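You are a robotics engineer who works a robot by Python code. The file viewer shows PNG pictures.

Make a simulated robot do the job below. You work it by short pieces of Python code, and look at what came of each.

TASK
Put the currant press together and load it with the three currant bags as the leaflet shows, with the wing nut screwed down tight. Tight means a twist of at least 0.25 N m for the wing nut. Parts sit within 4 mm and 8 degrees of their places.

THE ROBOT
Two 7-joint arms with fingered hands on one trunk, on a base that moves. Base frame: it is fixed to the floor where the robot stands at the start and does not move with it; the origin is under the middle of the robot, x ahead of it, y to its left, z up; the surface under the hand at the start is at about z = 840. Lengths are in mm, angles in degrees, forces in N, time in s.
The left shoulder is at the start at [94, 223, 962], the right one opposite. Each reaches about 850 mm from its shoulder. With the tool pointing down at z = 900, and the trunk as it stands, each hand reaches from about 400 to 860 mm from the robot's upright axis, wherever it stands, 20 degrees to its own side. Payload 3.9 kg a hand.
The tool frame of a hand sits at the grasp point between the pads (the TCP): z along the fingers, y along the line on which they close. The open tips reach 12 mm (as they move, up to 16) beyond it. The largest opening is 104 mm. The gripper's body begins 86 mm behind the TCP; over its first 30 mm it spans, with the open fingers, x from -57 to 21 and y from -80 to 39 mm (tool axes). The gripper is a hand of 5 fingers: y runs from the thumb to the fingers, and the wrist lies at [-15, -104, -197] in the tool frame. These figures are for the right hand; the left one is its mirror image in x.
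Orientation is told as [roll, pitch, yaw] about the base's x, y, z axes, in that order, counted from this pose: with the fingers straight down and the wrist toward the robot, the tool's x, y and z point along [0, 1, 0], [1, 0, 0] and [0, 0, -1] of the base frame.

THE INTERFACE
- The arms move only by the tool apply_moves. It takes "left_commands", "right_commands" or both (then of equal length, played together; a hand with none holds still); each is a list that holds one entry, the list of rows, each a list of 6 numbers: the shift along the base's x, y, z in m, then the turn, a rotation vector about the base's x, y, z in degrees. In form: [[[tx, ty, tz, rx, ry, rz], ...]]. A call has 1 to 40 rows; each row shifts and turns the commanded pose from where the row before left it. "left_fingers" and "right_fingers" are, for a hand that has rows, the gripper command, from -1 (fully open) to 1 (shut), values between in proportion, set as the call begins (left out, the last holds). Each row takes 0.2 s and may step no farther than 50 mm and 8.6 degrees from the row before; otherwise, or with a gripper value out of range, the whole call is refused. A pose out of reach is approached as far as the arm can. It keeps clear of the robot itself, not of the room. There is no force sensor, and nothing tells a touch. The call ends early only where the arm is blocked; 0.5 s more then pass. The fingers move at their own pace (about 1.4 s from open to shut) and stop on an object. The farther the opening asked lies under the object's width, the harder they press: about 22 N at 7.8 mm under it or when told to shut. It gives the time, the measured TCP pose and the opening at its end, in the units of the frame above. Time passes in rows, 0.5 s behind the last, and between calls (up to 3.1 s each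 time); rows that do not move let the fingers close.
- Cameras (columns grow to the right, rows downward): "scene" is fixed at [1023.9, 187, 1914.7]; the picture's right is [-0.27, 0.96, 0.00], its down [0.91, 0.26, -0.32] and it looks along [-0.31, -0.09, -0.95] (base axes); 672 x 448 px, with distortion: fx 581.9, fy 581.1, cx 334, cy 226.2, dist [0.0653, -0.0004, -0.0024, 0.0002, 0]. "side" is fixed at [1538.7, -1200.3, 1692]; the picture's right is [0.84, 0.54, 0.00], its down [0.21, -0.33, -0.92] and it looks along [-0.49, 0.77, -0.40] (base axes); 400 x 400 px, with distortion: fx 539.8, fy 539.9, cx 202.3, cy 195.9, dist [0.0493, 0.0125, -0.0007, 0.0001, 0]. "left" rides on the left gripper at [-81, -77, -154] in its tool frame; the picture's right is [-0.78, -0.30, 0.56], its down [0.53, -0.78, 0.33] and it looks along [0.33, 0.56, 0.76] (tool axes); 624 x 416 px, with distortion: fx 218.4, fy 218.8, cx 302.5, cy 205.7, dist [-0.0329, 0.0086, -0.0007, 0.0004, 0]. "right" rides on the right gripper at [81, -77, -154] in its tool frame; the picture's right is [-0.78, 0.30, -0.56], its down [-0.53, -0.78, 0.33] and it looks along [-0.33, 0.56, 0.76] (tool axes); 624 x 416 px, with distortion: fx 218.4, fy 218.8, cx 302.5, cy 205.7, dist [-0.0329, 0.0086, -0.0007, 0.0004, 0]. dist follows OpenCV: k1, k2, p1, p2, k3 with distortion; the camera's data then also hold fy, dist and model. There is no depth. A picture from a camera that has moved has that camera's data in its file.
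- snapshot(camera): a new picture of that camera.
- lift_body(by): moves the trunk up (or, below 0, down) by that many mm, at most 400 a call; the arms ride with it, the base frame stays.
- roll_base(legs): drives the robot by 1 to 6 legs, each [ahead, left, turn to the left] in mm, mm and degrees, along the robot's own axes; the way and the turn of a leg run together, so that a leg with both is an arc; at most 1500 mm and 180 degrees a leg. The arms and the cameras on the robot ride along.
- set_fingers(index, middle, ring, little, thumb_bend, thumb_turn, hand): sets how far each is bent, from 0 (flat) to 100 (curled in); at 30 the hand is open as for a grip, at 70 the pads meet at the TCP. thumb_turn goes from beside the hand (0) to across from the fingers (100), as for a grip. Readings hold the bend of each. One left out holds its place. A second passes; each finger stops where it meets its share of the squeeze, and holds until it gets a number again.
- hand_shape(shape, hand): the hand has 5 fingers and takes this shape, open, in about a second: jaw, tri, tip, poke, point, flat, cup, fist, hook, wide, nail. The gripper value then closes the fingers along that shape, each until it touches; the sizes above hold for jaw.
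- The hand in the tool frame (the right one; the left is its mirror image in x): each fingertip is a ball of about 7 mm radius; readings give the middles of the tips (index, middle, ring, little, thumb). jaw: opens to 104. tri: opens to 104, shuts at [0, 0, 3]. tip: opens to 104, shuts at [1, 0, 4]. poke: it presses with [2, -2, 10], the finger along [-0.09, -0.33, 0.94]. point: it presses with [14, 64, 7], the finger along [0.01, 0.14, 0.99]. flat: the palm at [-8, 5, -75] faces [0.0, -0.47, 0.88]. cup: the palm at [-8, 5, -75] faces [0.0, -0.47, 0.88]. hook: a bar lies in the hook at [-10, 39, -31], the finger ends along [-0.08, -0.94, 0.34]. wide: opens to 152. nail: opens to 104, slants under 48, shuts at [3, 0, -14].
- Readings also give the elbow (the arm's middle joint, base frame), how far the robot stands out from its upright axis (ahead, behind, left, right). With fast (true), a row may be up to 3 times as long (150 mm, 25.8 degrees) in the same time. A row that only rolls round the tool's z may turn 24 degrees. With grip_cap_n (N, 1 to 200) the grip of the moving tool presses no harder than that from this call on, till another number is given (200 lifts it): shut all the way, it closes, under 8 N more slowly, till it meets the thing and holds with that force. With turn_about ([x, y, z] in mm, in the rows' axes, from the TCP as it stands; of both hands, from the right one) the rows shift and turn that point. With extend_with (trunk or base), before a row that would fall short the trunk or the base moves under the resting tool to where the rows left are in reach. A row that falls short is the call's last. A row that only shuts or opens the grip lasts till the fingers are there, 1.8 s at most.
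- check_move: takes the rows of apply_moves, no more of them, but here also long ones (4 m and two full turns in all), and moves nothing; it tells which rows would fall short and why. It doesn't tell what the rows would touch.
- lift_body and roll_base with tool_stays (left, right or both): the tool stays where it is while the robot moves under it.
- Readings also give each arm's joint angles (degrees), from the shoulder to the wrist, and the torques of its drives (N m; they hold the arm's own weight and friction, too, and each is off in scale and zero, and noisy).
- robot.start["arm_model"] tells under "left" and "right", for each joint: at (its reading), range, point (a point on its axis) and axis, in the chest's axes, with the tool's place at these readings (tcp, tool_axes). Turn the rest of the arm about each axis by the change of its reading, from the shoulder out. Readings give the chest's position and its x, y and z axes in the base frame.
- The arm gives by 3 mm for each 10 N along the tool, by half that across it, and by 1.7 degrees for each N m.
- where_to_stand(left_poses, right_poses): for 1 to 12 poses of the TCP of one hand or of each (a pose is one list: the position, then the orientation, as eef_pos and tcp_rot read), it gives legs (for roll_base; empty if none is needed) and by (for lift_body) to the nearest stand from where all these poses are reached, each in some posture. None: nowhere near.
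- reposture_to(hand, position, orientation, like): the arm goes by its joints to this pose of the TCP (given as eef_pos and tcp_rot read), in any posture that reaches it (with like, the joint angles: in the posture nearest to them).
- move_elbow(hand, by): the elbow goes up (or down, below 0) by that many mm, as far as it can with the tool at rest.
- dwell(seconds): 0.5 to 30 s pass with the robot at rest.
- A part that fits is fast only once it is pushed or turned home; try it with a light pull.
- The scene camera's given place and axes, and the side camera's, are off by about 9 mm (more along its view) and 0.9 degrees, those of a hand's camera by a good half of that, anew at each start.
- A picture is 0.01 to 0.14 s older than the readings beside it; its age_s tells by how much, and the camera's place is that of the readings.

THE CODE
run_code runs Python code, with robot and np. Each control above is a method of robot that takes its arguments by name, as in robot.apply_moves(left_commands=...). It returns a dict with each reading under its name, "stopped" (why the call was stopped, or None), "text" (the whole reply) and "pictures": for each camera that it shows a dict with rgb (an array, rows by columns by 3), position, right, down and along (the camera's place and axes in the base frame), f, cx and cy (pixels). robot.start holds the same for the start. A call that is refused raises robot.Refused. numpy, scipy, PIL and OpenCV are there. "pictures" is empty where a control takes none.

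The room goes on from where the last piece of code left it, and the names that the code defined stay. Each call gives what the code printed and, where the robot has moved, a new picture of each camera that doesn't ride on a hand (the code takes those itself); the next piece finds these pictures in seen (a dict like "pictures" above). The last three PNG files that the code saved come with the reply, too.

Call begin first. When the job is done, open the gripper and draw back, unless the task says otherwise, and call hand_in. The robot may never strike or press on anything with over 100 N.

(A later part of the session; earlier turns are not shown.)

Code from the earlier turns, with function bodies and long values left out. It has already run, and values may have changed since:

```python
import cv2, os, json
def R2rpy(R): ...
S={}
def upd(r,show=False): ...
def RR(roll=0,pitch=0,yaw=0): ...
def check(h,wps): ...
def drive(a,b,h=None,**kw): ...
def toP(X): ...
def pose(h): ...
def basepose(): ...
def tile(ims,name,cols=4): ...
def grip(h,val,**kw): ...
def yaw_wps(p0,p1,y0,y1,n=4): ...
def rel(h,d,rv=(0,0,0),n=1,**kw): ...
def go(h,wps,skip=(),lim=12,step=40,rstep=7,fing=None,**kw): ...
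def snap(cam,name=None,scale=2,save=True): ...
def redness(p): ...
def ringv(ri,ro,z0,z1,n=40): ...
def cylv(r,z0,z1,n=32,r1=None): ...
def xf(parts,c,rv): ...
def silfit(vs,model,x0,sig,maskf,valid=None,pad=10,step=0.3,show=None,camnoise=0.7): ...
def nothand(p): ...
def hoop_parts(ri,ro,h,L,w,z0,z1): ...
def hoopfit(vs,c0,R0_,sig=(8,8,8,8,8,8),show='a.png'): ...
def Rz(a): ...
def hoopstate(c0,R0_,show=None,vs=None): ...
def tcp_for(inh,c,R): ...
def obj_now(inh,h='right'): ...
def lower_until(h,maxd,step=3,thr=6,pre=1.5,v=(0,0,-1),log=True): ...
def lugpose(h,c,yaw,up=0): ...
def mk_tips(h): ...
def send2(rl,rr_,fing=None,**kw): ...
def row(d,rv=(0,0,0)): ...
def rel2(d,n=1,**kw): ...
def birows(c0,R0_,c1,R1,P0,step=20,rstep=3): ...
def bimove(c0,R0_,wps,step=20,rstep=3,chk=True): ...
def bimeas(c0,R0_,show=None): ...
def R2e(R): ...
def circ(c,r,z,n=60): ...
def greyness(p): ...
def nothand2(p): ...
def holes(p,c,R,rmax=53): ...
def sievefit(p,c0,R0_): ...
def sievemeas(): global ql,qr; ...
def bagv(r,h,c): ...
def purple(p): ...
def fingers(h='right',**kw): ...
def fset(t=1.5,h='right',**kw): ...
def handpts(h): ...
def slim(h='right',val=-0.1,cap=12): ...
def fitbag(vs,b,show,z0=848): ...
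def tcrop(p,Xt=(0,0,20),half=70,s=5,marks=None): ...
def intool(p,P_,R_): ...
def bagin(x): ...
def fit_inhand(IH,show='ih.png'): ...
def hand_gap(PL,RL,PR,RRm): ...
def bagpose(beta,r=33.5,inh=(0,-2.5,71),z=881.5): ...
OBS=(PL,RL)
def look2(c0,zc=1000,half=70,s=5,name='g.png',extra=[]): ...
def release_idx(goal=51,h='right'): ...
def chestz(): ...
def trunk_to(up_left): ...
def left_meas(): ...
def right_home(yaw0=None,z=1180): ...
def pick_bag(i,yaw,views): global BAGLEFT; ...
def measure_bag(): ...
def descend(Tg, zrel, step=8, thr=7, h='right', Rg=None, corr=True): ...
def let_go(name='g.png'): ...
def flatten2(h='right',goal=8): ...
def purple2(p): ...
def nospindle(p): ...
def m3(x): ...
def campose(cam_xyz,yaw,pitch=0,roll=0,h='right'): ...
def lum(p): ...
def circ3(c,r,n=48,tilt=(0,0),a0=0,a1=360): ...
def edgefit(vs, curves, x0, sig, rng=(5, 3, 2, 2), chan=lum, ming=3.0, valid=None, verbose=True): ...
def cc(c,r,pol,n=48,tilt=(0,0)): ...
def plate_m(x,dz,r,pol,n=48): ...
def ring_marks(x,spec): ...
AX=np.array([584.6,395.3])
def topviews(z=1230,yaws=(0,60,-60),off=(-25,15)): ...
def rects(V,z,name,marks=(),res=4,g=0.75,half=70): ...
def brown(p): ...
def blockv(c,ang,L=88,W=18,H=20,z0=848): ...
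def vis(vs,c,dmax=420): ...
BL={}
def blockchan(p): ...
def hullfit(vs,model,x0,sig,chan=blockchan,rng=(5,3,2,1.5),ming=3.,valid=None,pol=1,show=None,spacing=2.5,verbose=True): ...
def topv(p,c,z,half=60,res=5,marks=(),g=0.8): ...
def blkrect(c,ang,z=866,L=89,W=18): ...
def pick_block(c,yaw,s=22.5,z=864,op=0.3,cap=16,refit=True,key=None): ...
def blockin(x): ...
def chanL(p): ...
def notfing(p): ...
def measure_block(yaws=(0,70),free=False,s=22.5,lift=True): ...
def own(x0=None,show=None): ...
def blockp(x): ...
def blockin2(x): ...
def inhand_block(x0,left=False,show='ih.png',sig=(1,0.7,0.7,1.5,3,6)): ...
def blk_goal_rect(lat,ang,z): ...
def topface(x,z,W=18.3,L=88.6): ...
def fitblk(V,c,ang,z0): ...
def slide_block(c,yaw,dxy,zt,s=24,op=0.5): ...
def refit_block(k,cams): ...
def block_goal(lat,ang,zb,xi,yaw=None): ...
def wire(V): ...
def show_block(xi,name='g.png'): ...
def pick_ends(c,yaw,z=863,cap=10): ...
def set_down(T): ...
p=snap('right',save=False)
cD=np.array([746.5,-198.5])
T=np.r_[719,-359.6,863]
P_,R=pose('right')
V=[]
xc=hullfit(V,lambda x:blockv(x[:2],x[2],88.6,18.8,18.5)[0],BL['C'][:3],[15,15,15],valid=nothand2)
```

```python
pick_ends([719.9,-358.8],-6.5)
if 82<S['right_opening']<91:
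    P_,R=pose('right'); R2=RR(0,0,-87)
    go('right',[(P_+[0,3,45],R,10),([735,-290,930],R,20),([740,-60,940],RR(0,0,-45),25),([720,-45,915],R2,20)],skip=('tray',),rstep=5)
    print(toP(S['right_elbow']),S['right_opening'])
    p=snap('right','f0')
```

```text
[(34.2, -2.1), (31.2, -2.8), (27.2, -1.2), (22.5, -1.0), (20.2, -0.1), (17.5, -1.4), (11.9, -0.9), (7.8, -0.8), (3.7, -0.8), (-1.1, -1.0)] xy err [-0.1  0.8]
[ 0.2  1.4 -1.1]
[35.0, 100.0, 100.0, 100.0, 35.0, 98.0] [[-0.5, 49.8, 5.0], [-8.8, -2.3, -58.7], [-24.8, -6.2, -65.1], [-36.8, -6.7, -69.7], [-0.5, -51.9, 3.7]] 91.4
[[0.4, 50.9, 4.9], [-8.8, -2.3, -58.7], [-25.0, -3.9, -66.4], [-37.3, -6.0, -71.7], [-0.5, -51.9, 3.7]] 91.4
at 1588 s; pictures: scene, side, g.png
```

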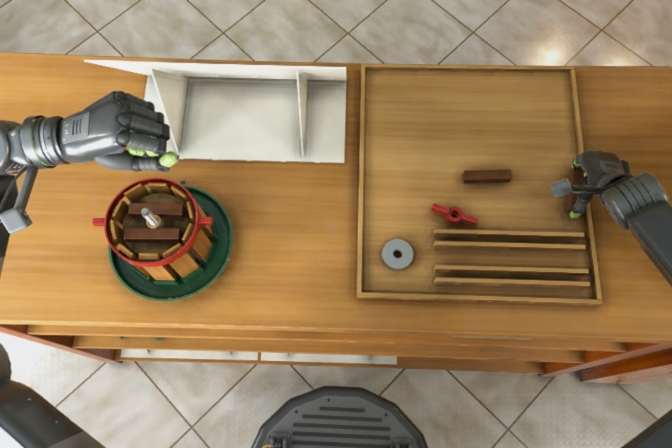

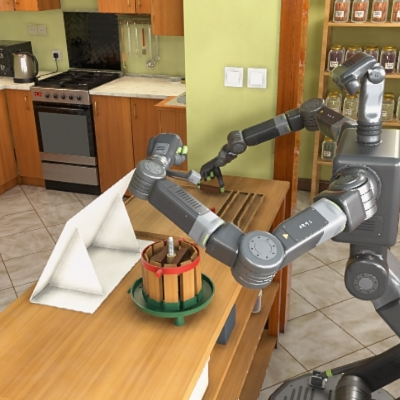

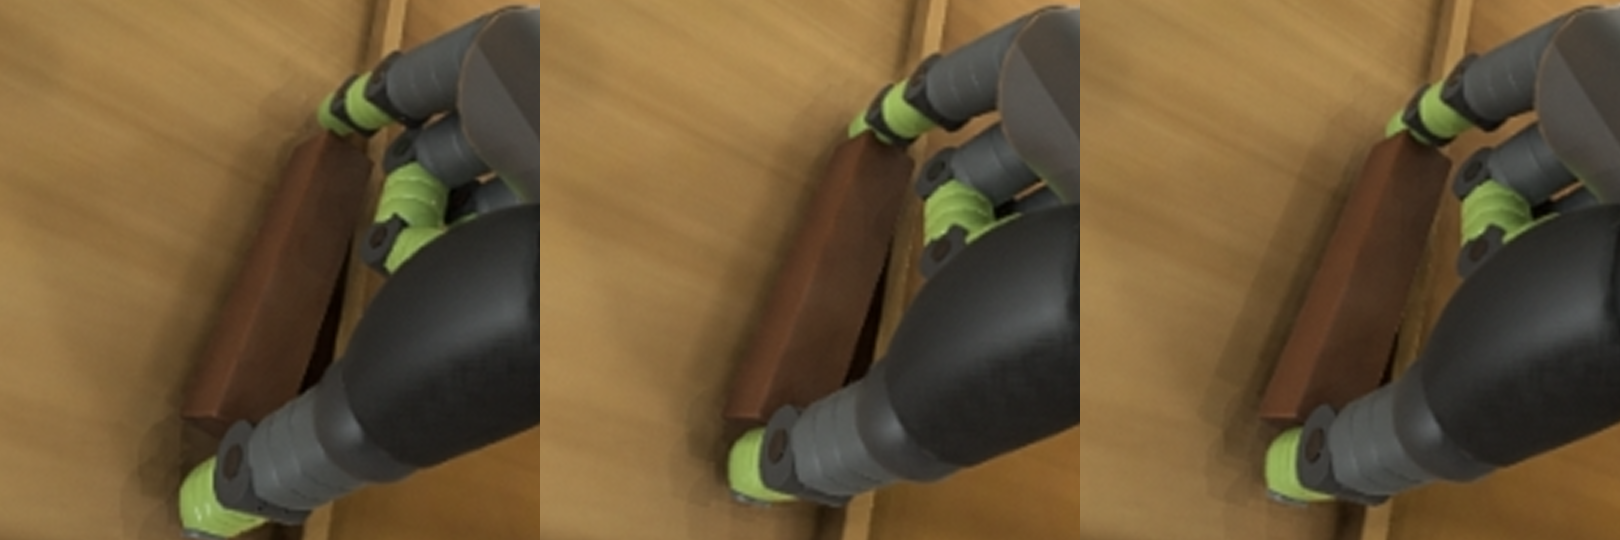

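```python
P_,R=pose('right'); R2=RR(0,0,-70)
go('right',[(P_+[0,3,30],R,8)],skip=('tray',)); pa=snap('right',save=False); print(S['right_opening'])
go('right',[([790,-300,905],R,15),([810,-130,905],RR(0,0,-40),20),([760,-55,905],R2,20)],skip=('tray',),rstep=4)
print(toP(S['right_elbow']),S['right_opening']); pb=snap('right',save=False)
set_down(np.array([760,-55,862.5])); pc=snap('right',save=False)
tile([tcrop(p,(0,0,8),100,3) for p in (pa,pb,pc)],'g.png',3)
```

```text
94.4
[ 475.3 -140.6 1180.5] 91.0
[(35.1, 0.3), (28.4, 0.1), (22.1, 0.0), (17.0, 0.7), (11.5, -0.1), (4.0, -0.2)] xy err [0.2 1. ]
[(3.0, 3.1, 0.9), (4.5, 3.6, 1.3), (6.0, 4.1, 4.3)]
True [0.3 2.3 0.2]
at 1611 s; pictures: scene, side, g.png
```

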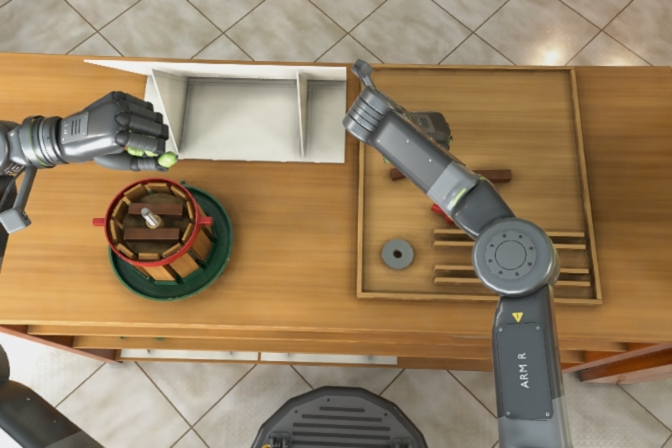

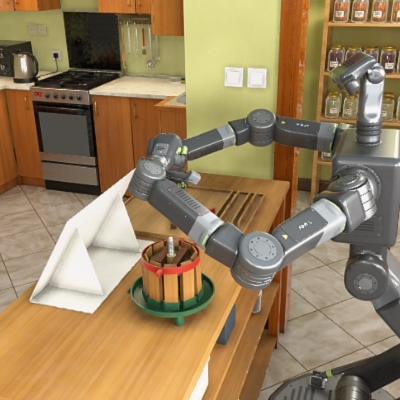

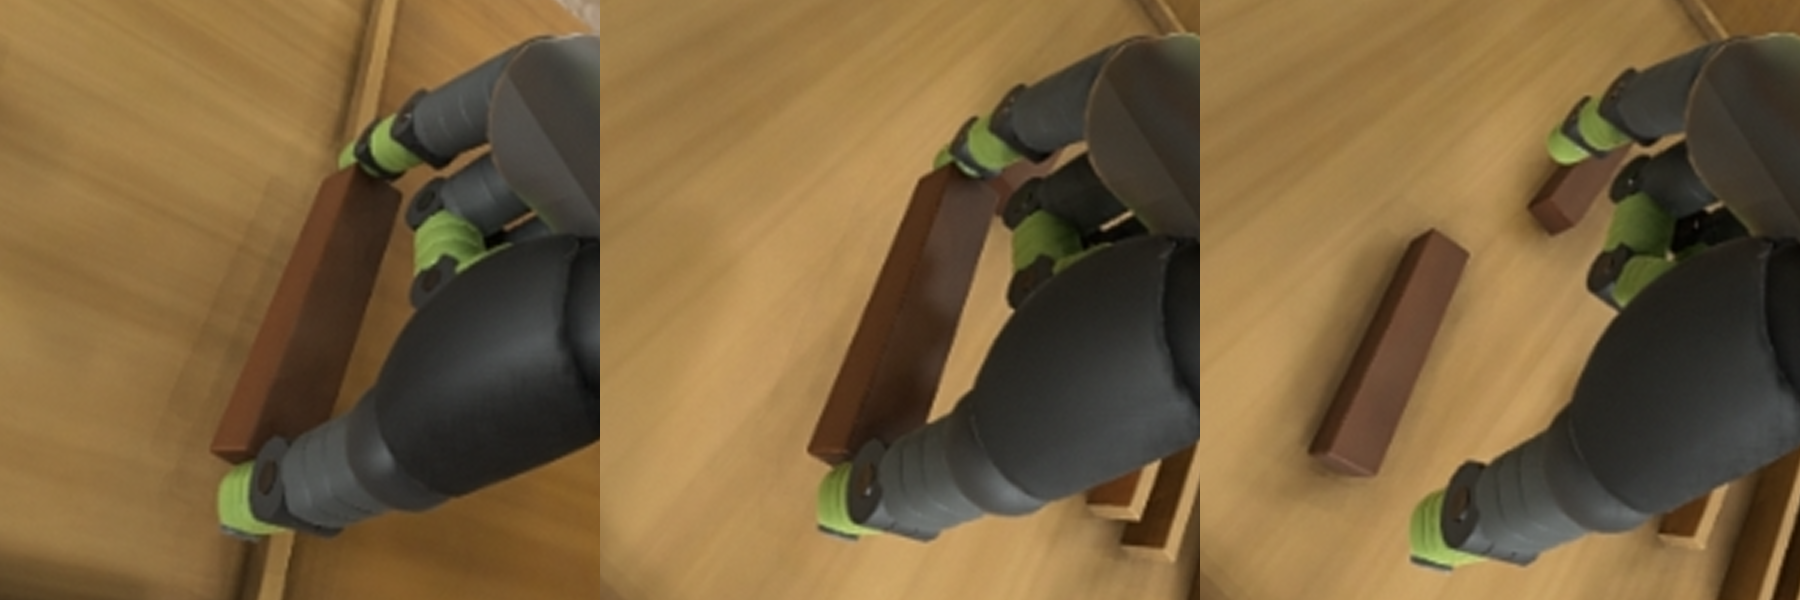

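```python
P_,R=pose('right'); go('right',[([735,-90,960],RR(0,0,-40))],skip=('tray',))
grip('right',0.3,grip_cap_n=11)
BL['C']=np.array([759,-54,-73.]); xc=refit_block('C',[((690,-40,1085),-10),((685,-75,1080),20),((715,-110,1085),55)])
pick_block(xc,xc[2]+90,s=23,cap=11)
def to_meas():
    b=basepose(); M=np.array([b[0]+430,b[1]+50,1205.]); P_,R=pose('right')
    go('right',[(P_+[0,0,30],R,12),(P_+[-30,0,130],R,20),((P_+M)/2*[1,1,0]+[0,0,1150],RR(0,0,45),25),(M,RR(0,0,60),25)],skip=('tray',),rstep=4)
    upd(robot.dwell(seconds=0.7)); return M
M=to_meas(); xi=inhand_block(np.array([23,-1.5,2.5,0.8,-3,0.]),left=True,show='ih.png')
```

```text
CLOSE right {'leaflet': 10}
Traceback (most recent call last):
  File "code165", line 1, in <module>
    P_,R=pose('right'); go('right',[([735,-90,960],RR(0,0,-40))],skip=('tray',))
                        ~~^^^^^^^^^^^^^^^^^^^^^^^^^^^^^^^^^^^^^^^^^^^^^^^^^^^^^^
  File "code36", line 37, in go
    if not clear(h,wps,skip,lim): raise Exception('clearance')
                                  ^^^^^^^^^^^^^^^^^^^^^^^^^^^^
Exception: clearance
at 1611 s; pictures: none, as the robot has not moved
```

```python
rel('right',[-15,-45,0],n=3)
go('right',[([735,-100,960],RR(0,0,-40))],skip=('tray',))
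grip('right',0.3,grip_cap_n=11)
BL['C']=np.array([759,-54,-73.]); xc=refit_block('C',[((690,-40,1085),-10),((685,-75,1080),20),((715,-110,1085),55)])
pick_block(xc,xc[2]+90,s=23,cap=11)
def to_meas():
    b=basepose(); M=np.array([b[0]+430,b[1]+50,1205.]); P_,R=pose('right')
    go('right',[(P_+[0,0,30],R,12),(P_+[-30,0,130],R,20),((P_+M)/2*[1,1,0]+[0,0,1150],RR(0,0,45),25),(M,RR(0,0,60),25)],skip=('tray',),rstep=4)
    upd(robot.dwell(seconds=0.7)); return M
M=to_meas(); xi=inhand_block(np.array([23,-1.5,2.5,0.8,-3,0.]),left=True,show='ih.png')
```

```text
n 261 med 0.5
C [758.5 -52.8 -71.5] was [759. -54. -73.]
[(33.7, 1.2), (27.1, 0.0), (19.3, -1.6), (14.7, 1.1), (8.8, 1.0), (2.1, 0.0), (1.3, 1.6), (-0.1, -0.0)] xy err [1.  0.7]
[ 1.   0.7 -0.1]
[63.0, 100.0, 100.0, 100.0, 64.0, 100.0] [[0.1, 14.8, 3.6], [-7.7, -2.9, -57.7], [-25.0, -5.8, -65.6], [-36.2, -7.4, -69.9], [0.1, -13.9, 1.3]] 18.1
[[0.1, 14.8, 3.6], [-7.7, -1.8, -59.1], [-24.9, -4.5, -64.9], [-37.0, -5.7, -71.4], [0.1, -13.9, 1.3]] 18.1
n 103 med 0.3
inhand [22.   0.9  2.3  3.4 -2.9 -1. ]
at 1644 s; pictures: scene, side, f0.png, g.png, ih.png
```

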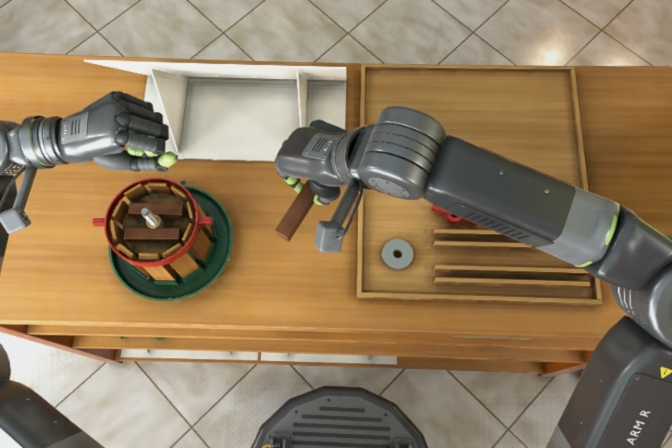

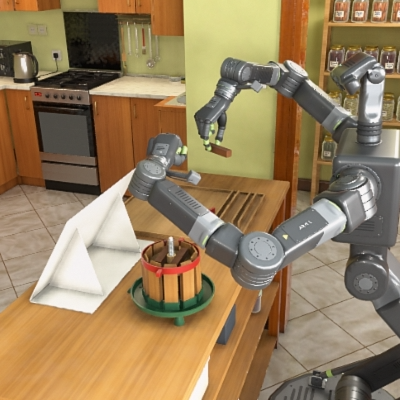

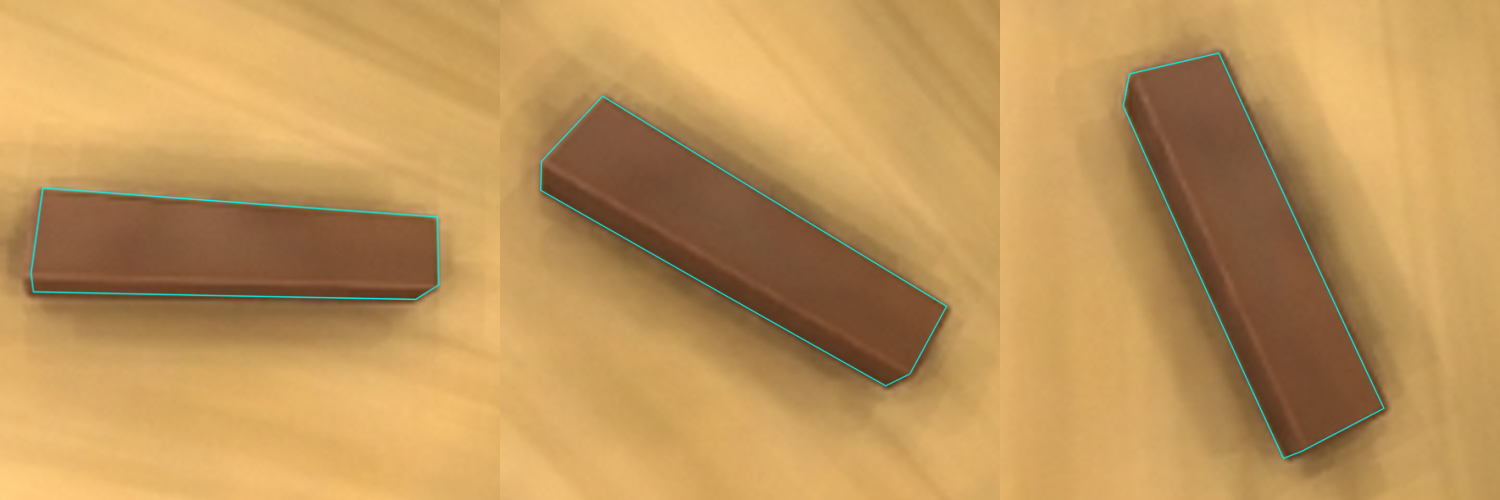

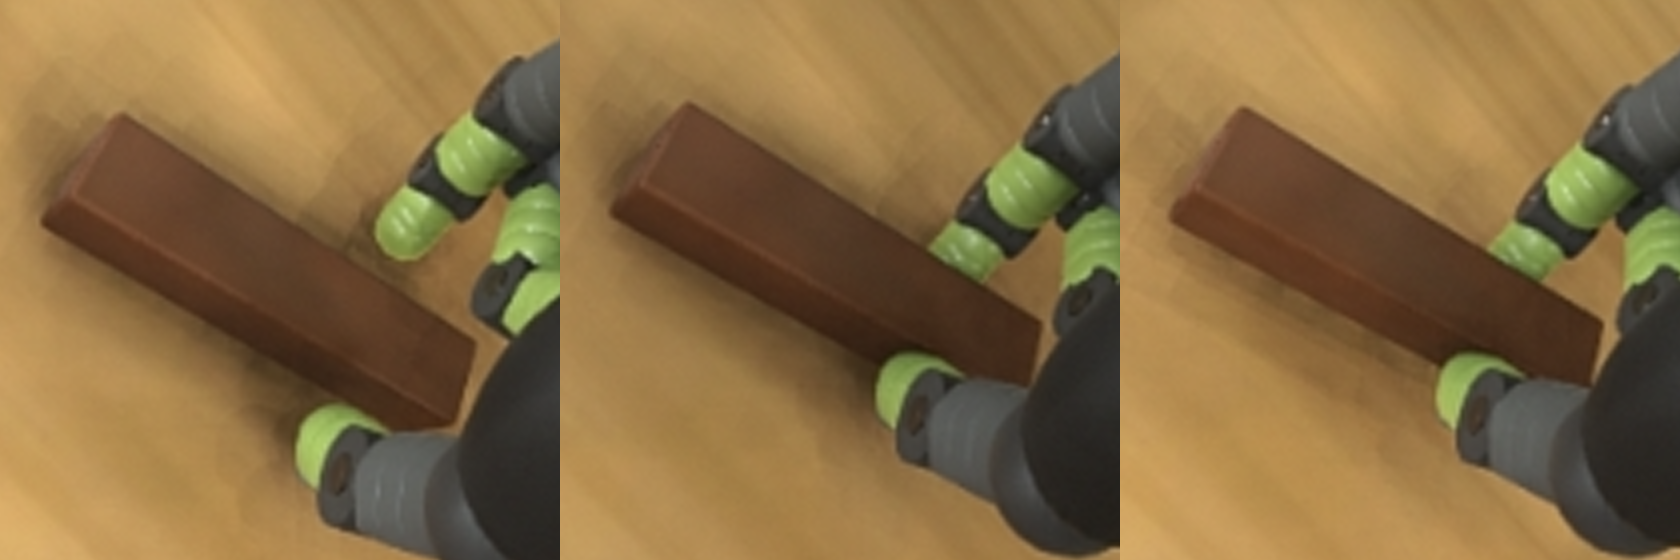

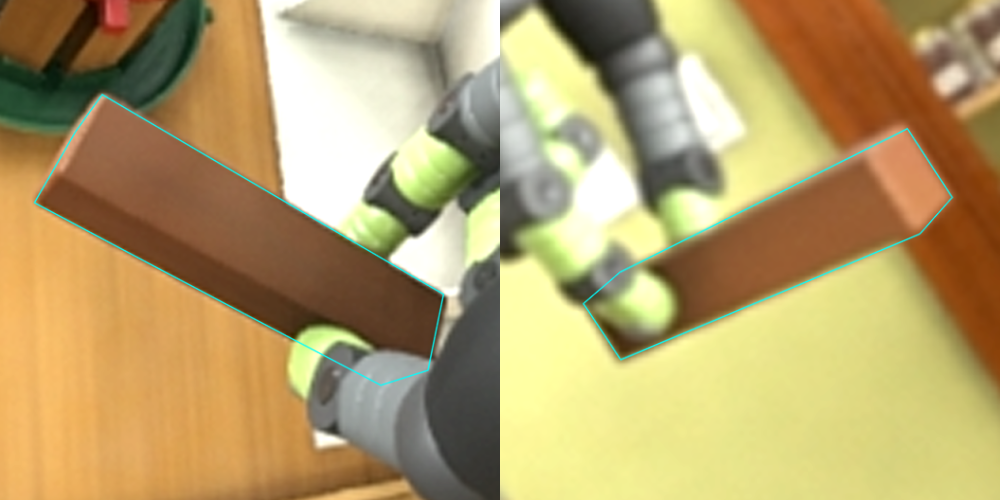

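```python
def to_press(x=150,y=360,up=30):
    P_,R=pose('right'); go('right',[(P_+[0,-50,-25],R)],rstep=3)
    trunk_to(up); drive(x,y,0); go('left',[(OBS[0]+[0,0,120],None),OBS])
to_press()
cB,(Tb,Rb)=block_goal(22.7,91.2,992,xi,yaw=91.2); print(cB,Tb,R2rpy(Rb))
wps=yaw_wps(pose('right')[0],Tb+[0,0,140],60,91.2,2)
t=check('right',wps+[(Tb+[0,0,80],Rb),(Tb+[0,0,-8],Rb)]).split('\n')[0]; print(t,hand_gap(*OBS,Tb,Rb))
if t.startswith('every'):
    go('right',[w+(20,) for w in wps],rstep=4); go('right',[(Tb+[0,0,75],Rb,12)],rstep=2,skip=('spindle',)); upd(robot.dwell(seconds=0.5))
    show_block(xi); print(pose('right')[0]-Tb,S['right_fingertips'])
```

```text
base [148.6 355.1  -0.2]
[ 584.1  418.  1001.3] [ 606.3  417.3 1007. ] [ 3.  -3.4 90.1]
every row is in reach 174.48963384503318
[-0.1 -2.4 75.2] [[0.1, 14.8, 3.6], [-7.7, -1.8, -59.1], [-24.9, -4.5, -64.9], [-37.0, -5.7, -71.4], [0.1, -13.9, 1.3]]
at 1656 s; pictures: scene, side, g.png
```

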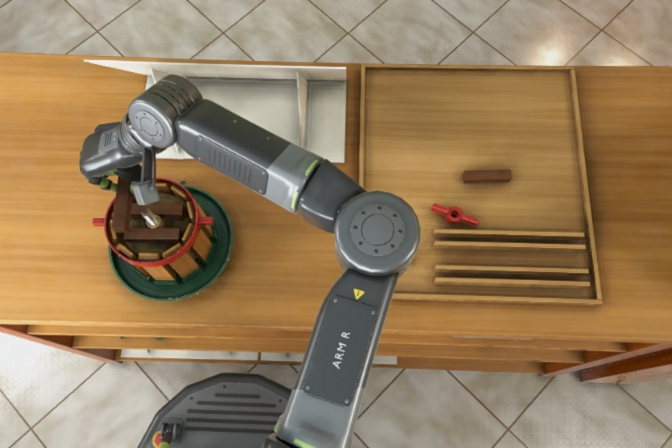

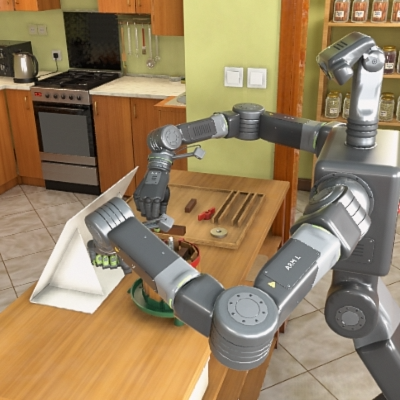

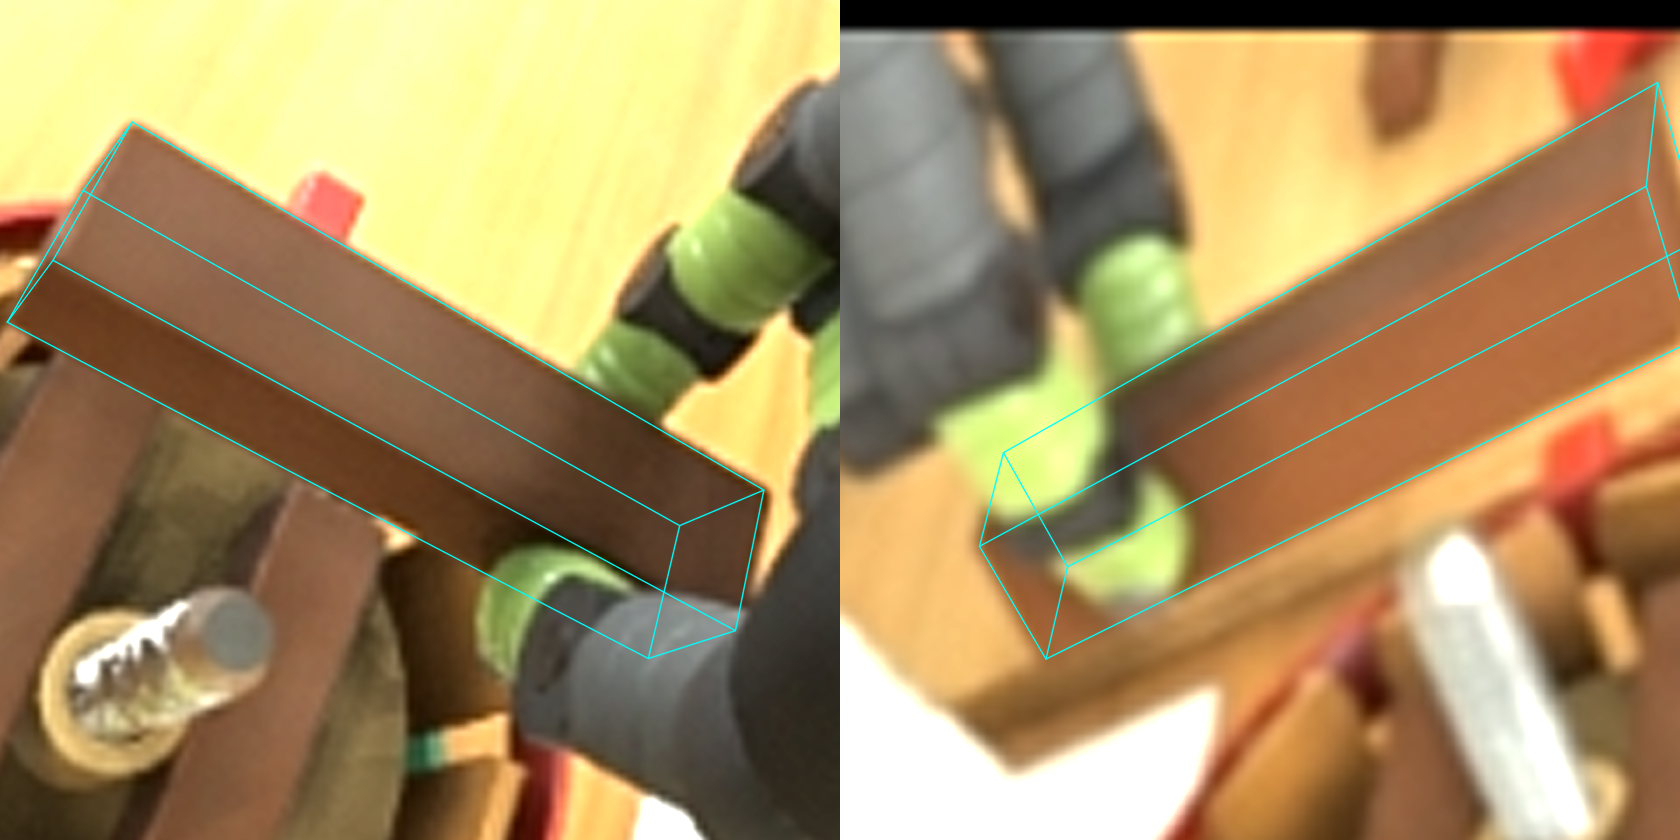

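```python
rel('right',[0,1.5,0])
hit=descend(Tb,7,step=6,thr=4.5)
if not hit: hit,dz=lower_until('right',11,step=1.3,thr=3.0,pre=1.5)
print(hit,pose('right')[0]-Tb); show_block(xi);
```

```text
[(66.3, -0.3), (59.2, 0.7), (55.2, 1.6), (48.4, 1.8), (42.9, 1.9), (36.5, 0.9), (31.3, 1.3), (25.0, 0.8), (18.7, 1.1), (10.8, 0.8), (8.3, 2.1), (8.6, 1.3), (6.5, 1.3)] xy err [0.  0.6]
[(2.8, 3.7, -0.6), (4.1, 3.8, -0.8), (5.4, 3.5, 0.3), (6.7, 5.0, 3.3)]
True [0.4 0.2 0.3]
at 1668 s; pictures: scene, side, g.png
```

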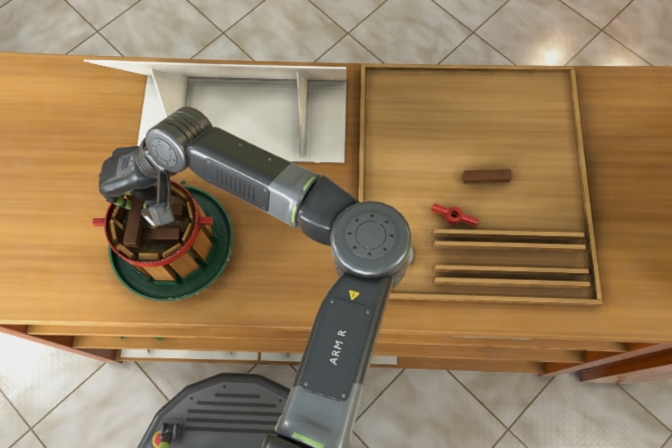

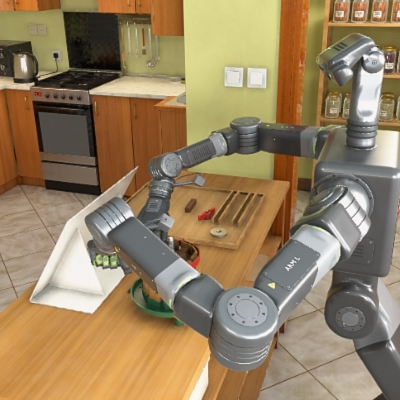

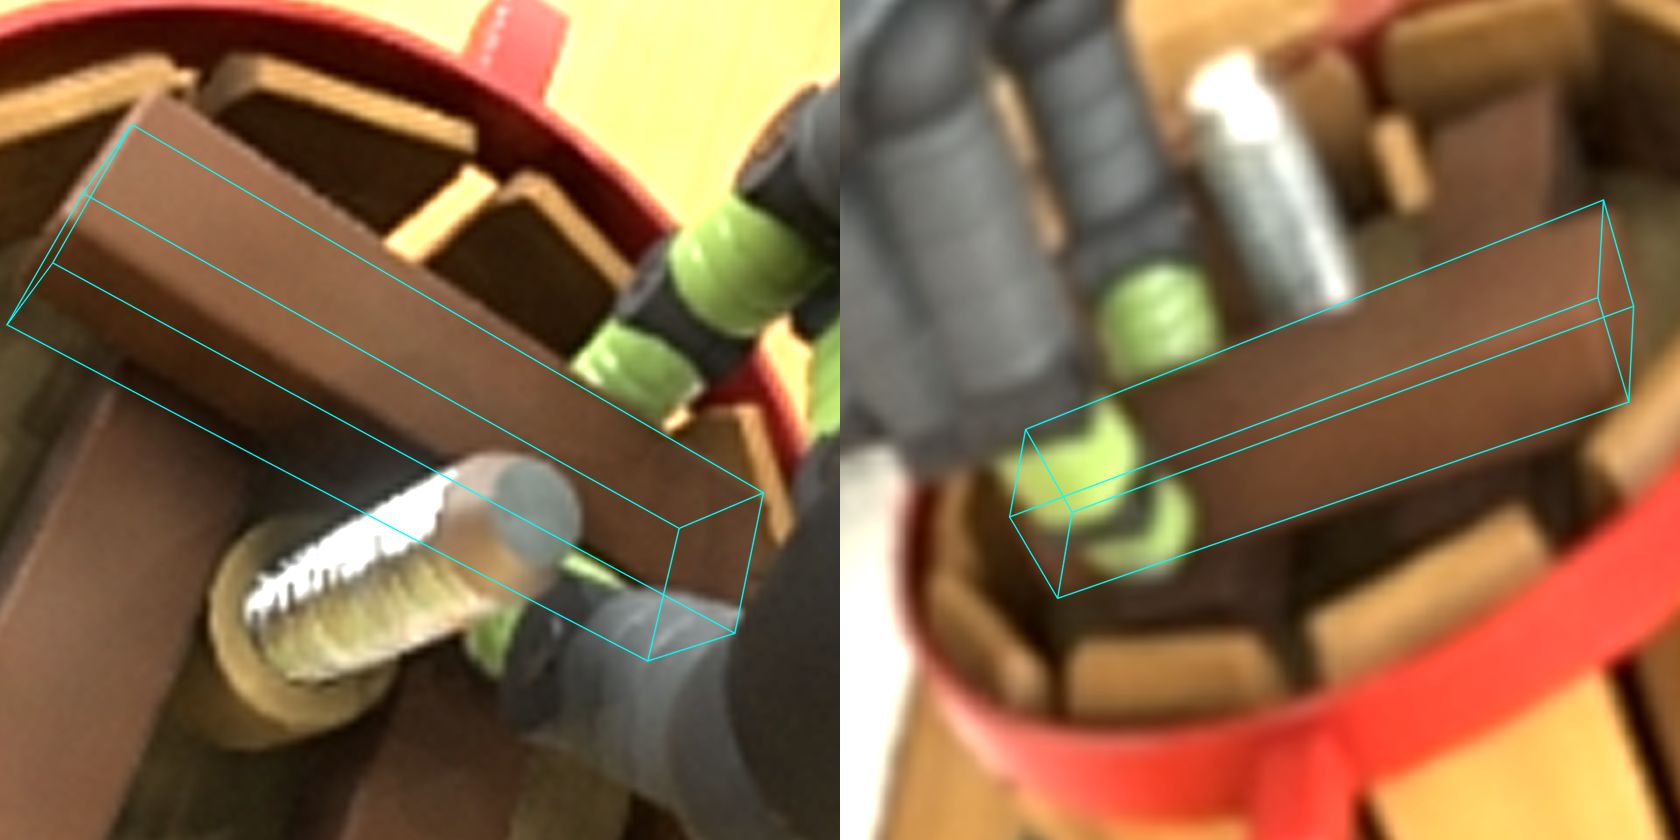

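```python
rel('right',[0,0,1.2]); rel('right',[0,0,0],[0,0,2.0],n=2); rel('right',[0,0,-0.6]); q,ql=show_block(xi,'f0.png')
grip('right',0.48); upd(robot.dwell(seconds=0.7)); print(S['right_opening'],S['right_fingertips'][0],S['right_fingertips'][4])
rel('right',[0,0,20],n=5); rel('right',[0,0,60],n=5)
VB=topviews(z=1240,yaws=(90,30,-30),off=(-35,25))
rects(VB,1010.5,'g.png',[blk_goal_rect(22.5,91.2,1010),circ(AX,7,1010)])
```

```text
28.0 [-0.2, 20.5, 4.4] [0.2, -21.1, 3.2]
at 1681 s; pictures: scene, side, f0.png, g.png
```

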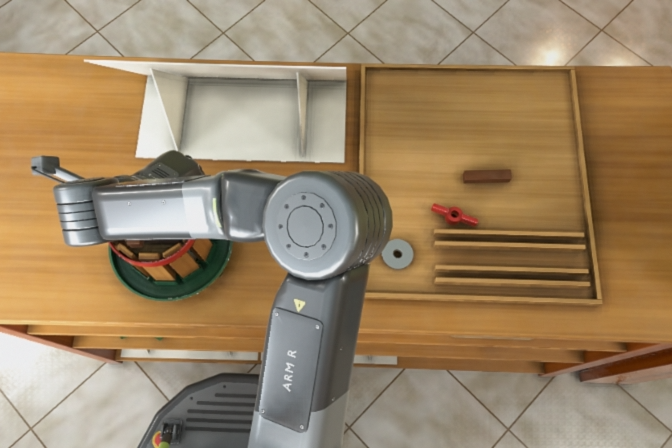

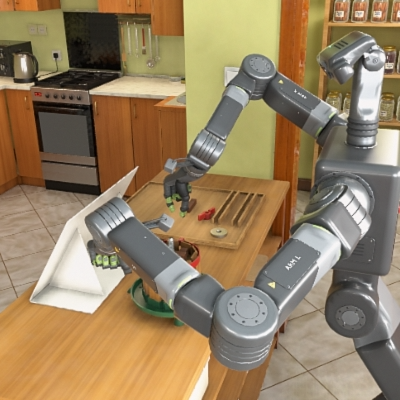

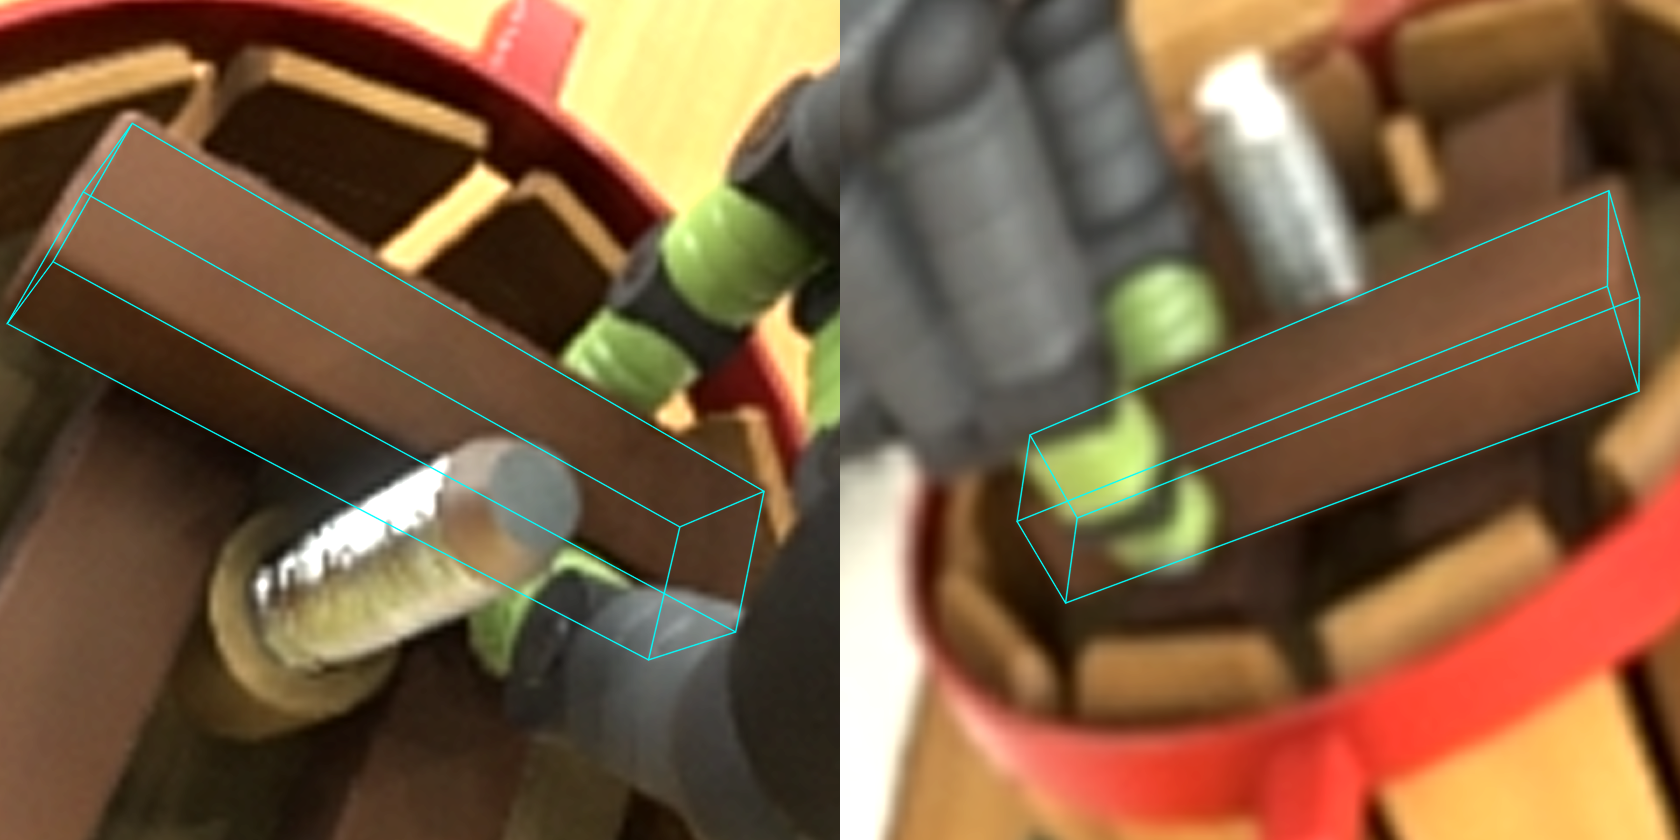

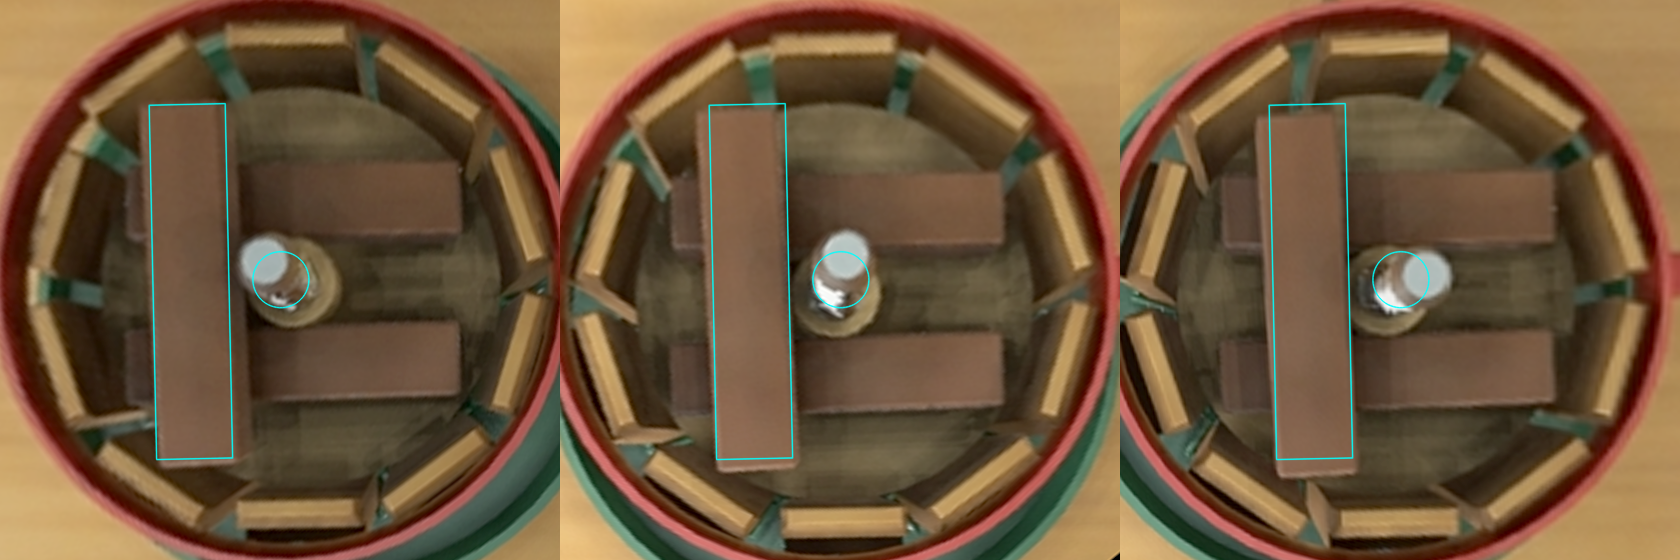

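```python
def tie(V,zt=1042.0,r=4.6):
    out=[]
    for p in V:
        def ch(p): 
            f=cv2.GaussianBlur(p['rgb'].astype(np.float32),(0,0),0.5); return f[...,2]
        x=edgefit([p],lambda x:[cc([x[0],x[1],zt],r,-1,24)],AX,[5,5],rng=(3,2,1.5),chan=ch,verbose=False)
        q=dict(p); q['position']=p['position']-np.r_[x-AX,0]; out.append(q); print('tip seen at',x-AX)
    return out
VBt=tie(VB)
rects(VBt,1010.5,'g.png',[blk_goal_rect(22.5,91.2,1010),circ(AX,7,1010)])
rects(VBt,992,'g2.png',[blk_goal_rect(22.5,181.2,992),blk_goal_rect(22.5,1.2,992),circ(AX,12,992)])
```

```text
tip seen at [ 0.8 -1.2]
tip seen at [-0.4 -0.1]
tip seen at [-1.6  0. ]
at 1681 s; pictures: g.png, g2.png
```

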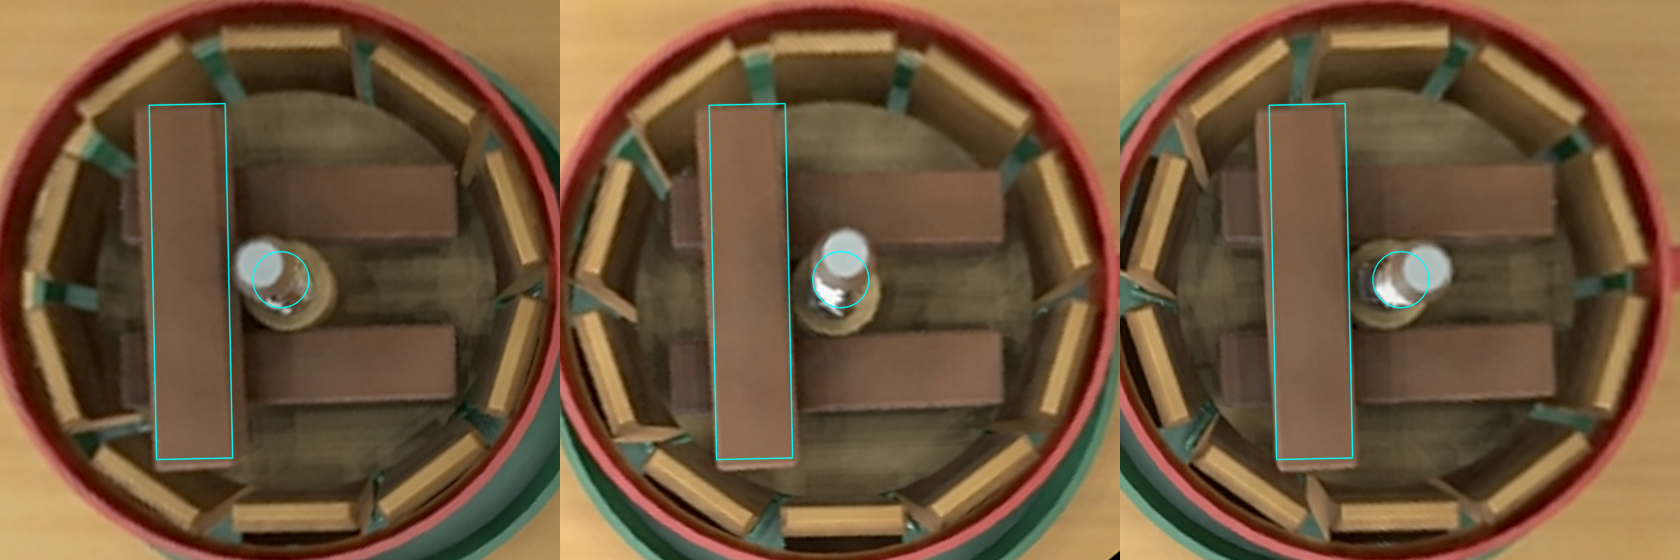

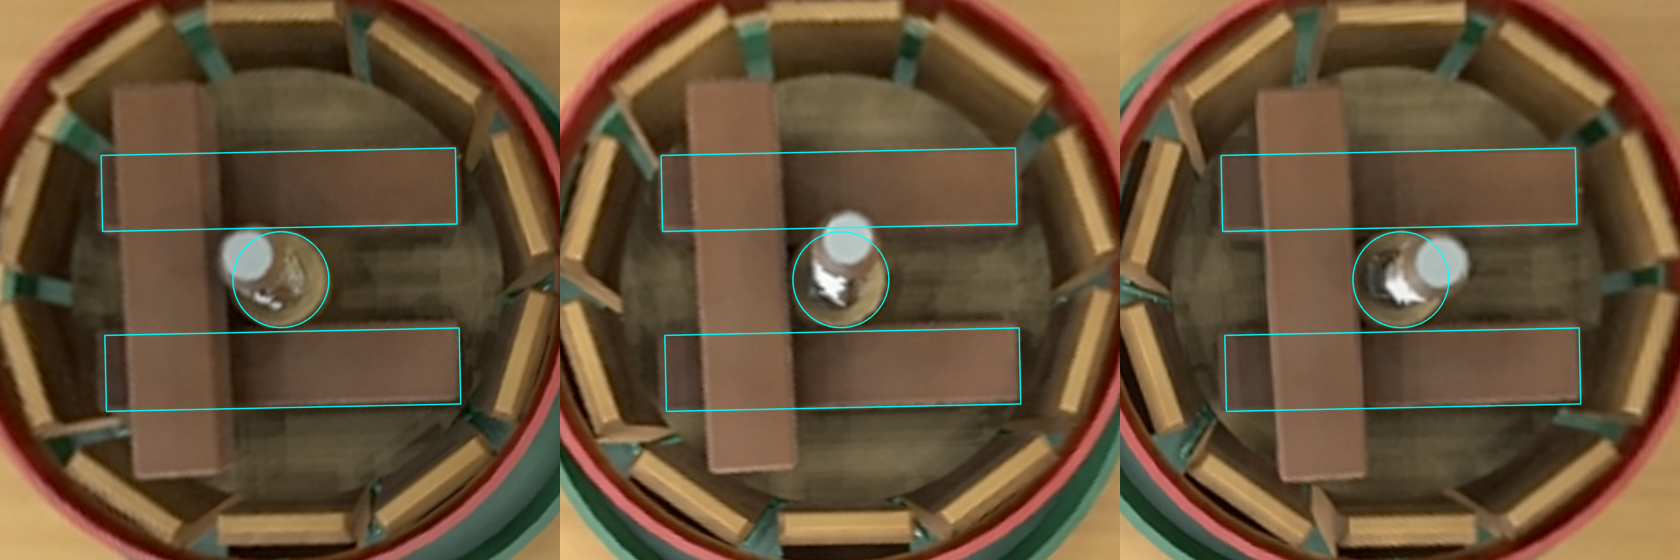

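```python
go('right',yaw_wps(pose('right')[0],np.r_[AX+[21,24],1110],-30,92.8,3),skip=('spindle',))
slide_block(AX+[-2.3,23.8],92.8,[1.9,-1.2],1008.5,s=23.5,op=0.48)
VB=tie(topviews(z=1240,yaws=(90,30),off=(-35,25)))
rects(VB,1010.5,'g.png',[blk_goal_rect(22.5,91.2,1010),circ(AX,7,1010)])
```

```text
[(87.5, -0.3), (76.2, -1.4), (68.4, -1.2), (61.4, 4.2), (47.5, -0.7), (37.6, -0.5), (26.7, -1.2), (16.8, -0.8), (7.3, -1.1), (0.1, -0.3)] xy err [ 1.  -0.8]
[1.2, 13.6, 4.1] [0.3, -16.0, 3.1] 15.4
tip seen at [ 0.4 -0.8]
tip seen at [ 0.3 -0.9]
at 1705 s; pictures: scene, side, g.png
```

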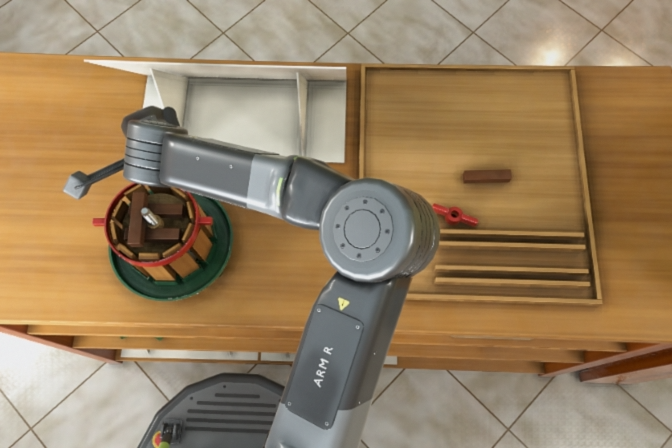

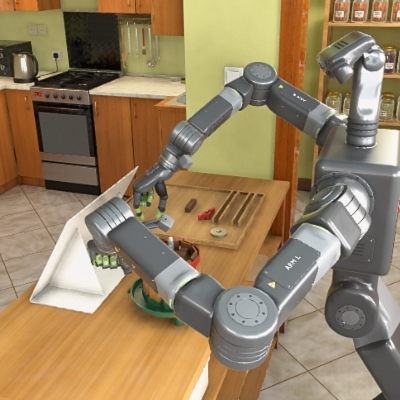

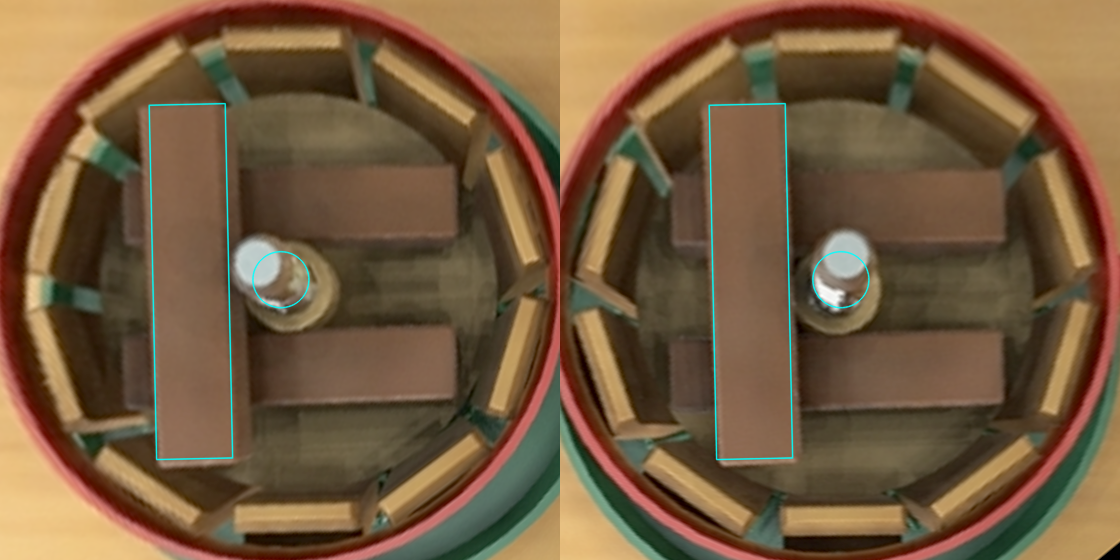

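```python
right_home()
left_meas(); drive(150,50,0); trunk_to(130); upd(robot.move_elbow(hand='left',by=80))
grip('right',0.3,grip_cap_n=11)
BL['D']=np.array([746,-196,92.5]); xd=refit_block('D',[((690,-130,1085),-30),((665,-170,1080),5),((690,-240,1085),45)])
pick_block(xd,xd[2]-90,s=23,cap=11)
M=to_meas(); xi=inhand_block(np.array([23,-1.5,2.5,0.8,-3,0.]),left=True,show='ih.png')
```

```text
base [147.8  44.8   0.1]
n 233 med 0.71
D [ 747.3 -196.7   93. ] was [ 746.  -196.    92.5]
[(30.3, -0.5), (25.6, -0.3), (19.7, -0.8), (14.1, -1.2), (8.9, -1.2), (1.5, -2.1), (0.7, 0.9)] xy err [-0.6 -0.7]
[ 0.3 -1.5  0.7]
[65.0, 100.0, 100.0, 100.0, 63.0, 100.0] [[1.2, 13.1, 3.6], [-7.7, -2.9, -59.1], [-24.3, -5.4, -64.8], [-36.3, -5.1, -70.0], [-0.1, -16.9, 3.3]] 14.1
[[1.2, 13.1, 3.6], [-7.7, -2.9, -59.1], [-24.4, -5.0, -65.7], [-36.3, -5.1, -70.0], [-0.1, -16.9, 3.3]] 14.1
n 106 med 0.23
inhand [22.2 -2.1  2.6  3.9 -2.3  0.1]
at 1742 s; pictures: scene, side, f0.png, g.png, ih.png
```

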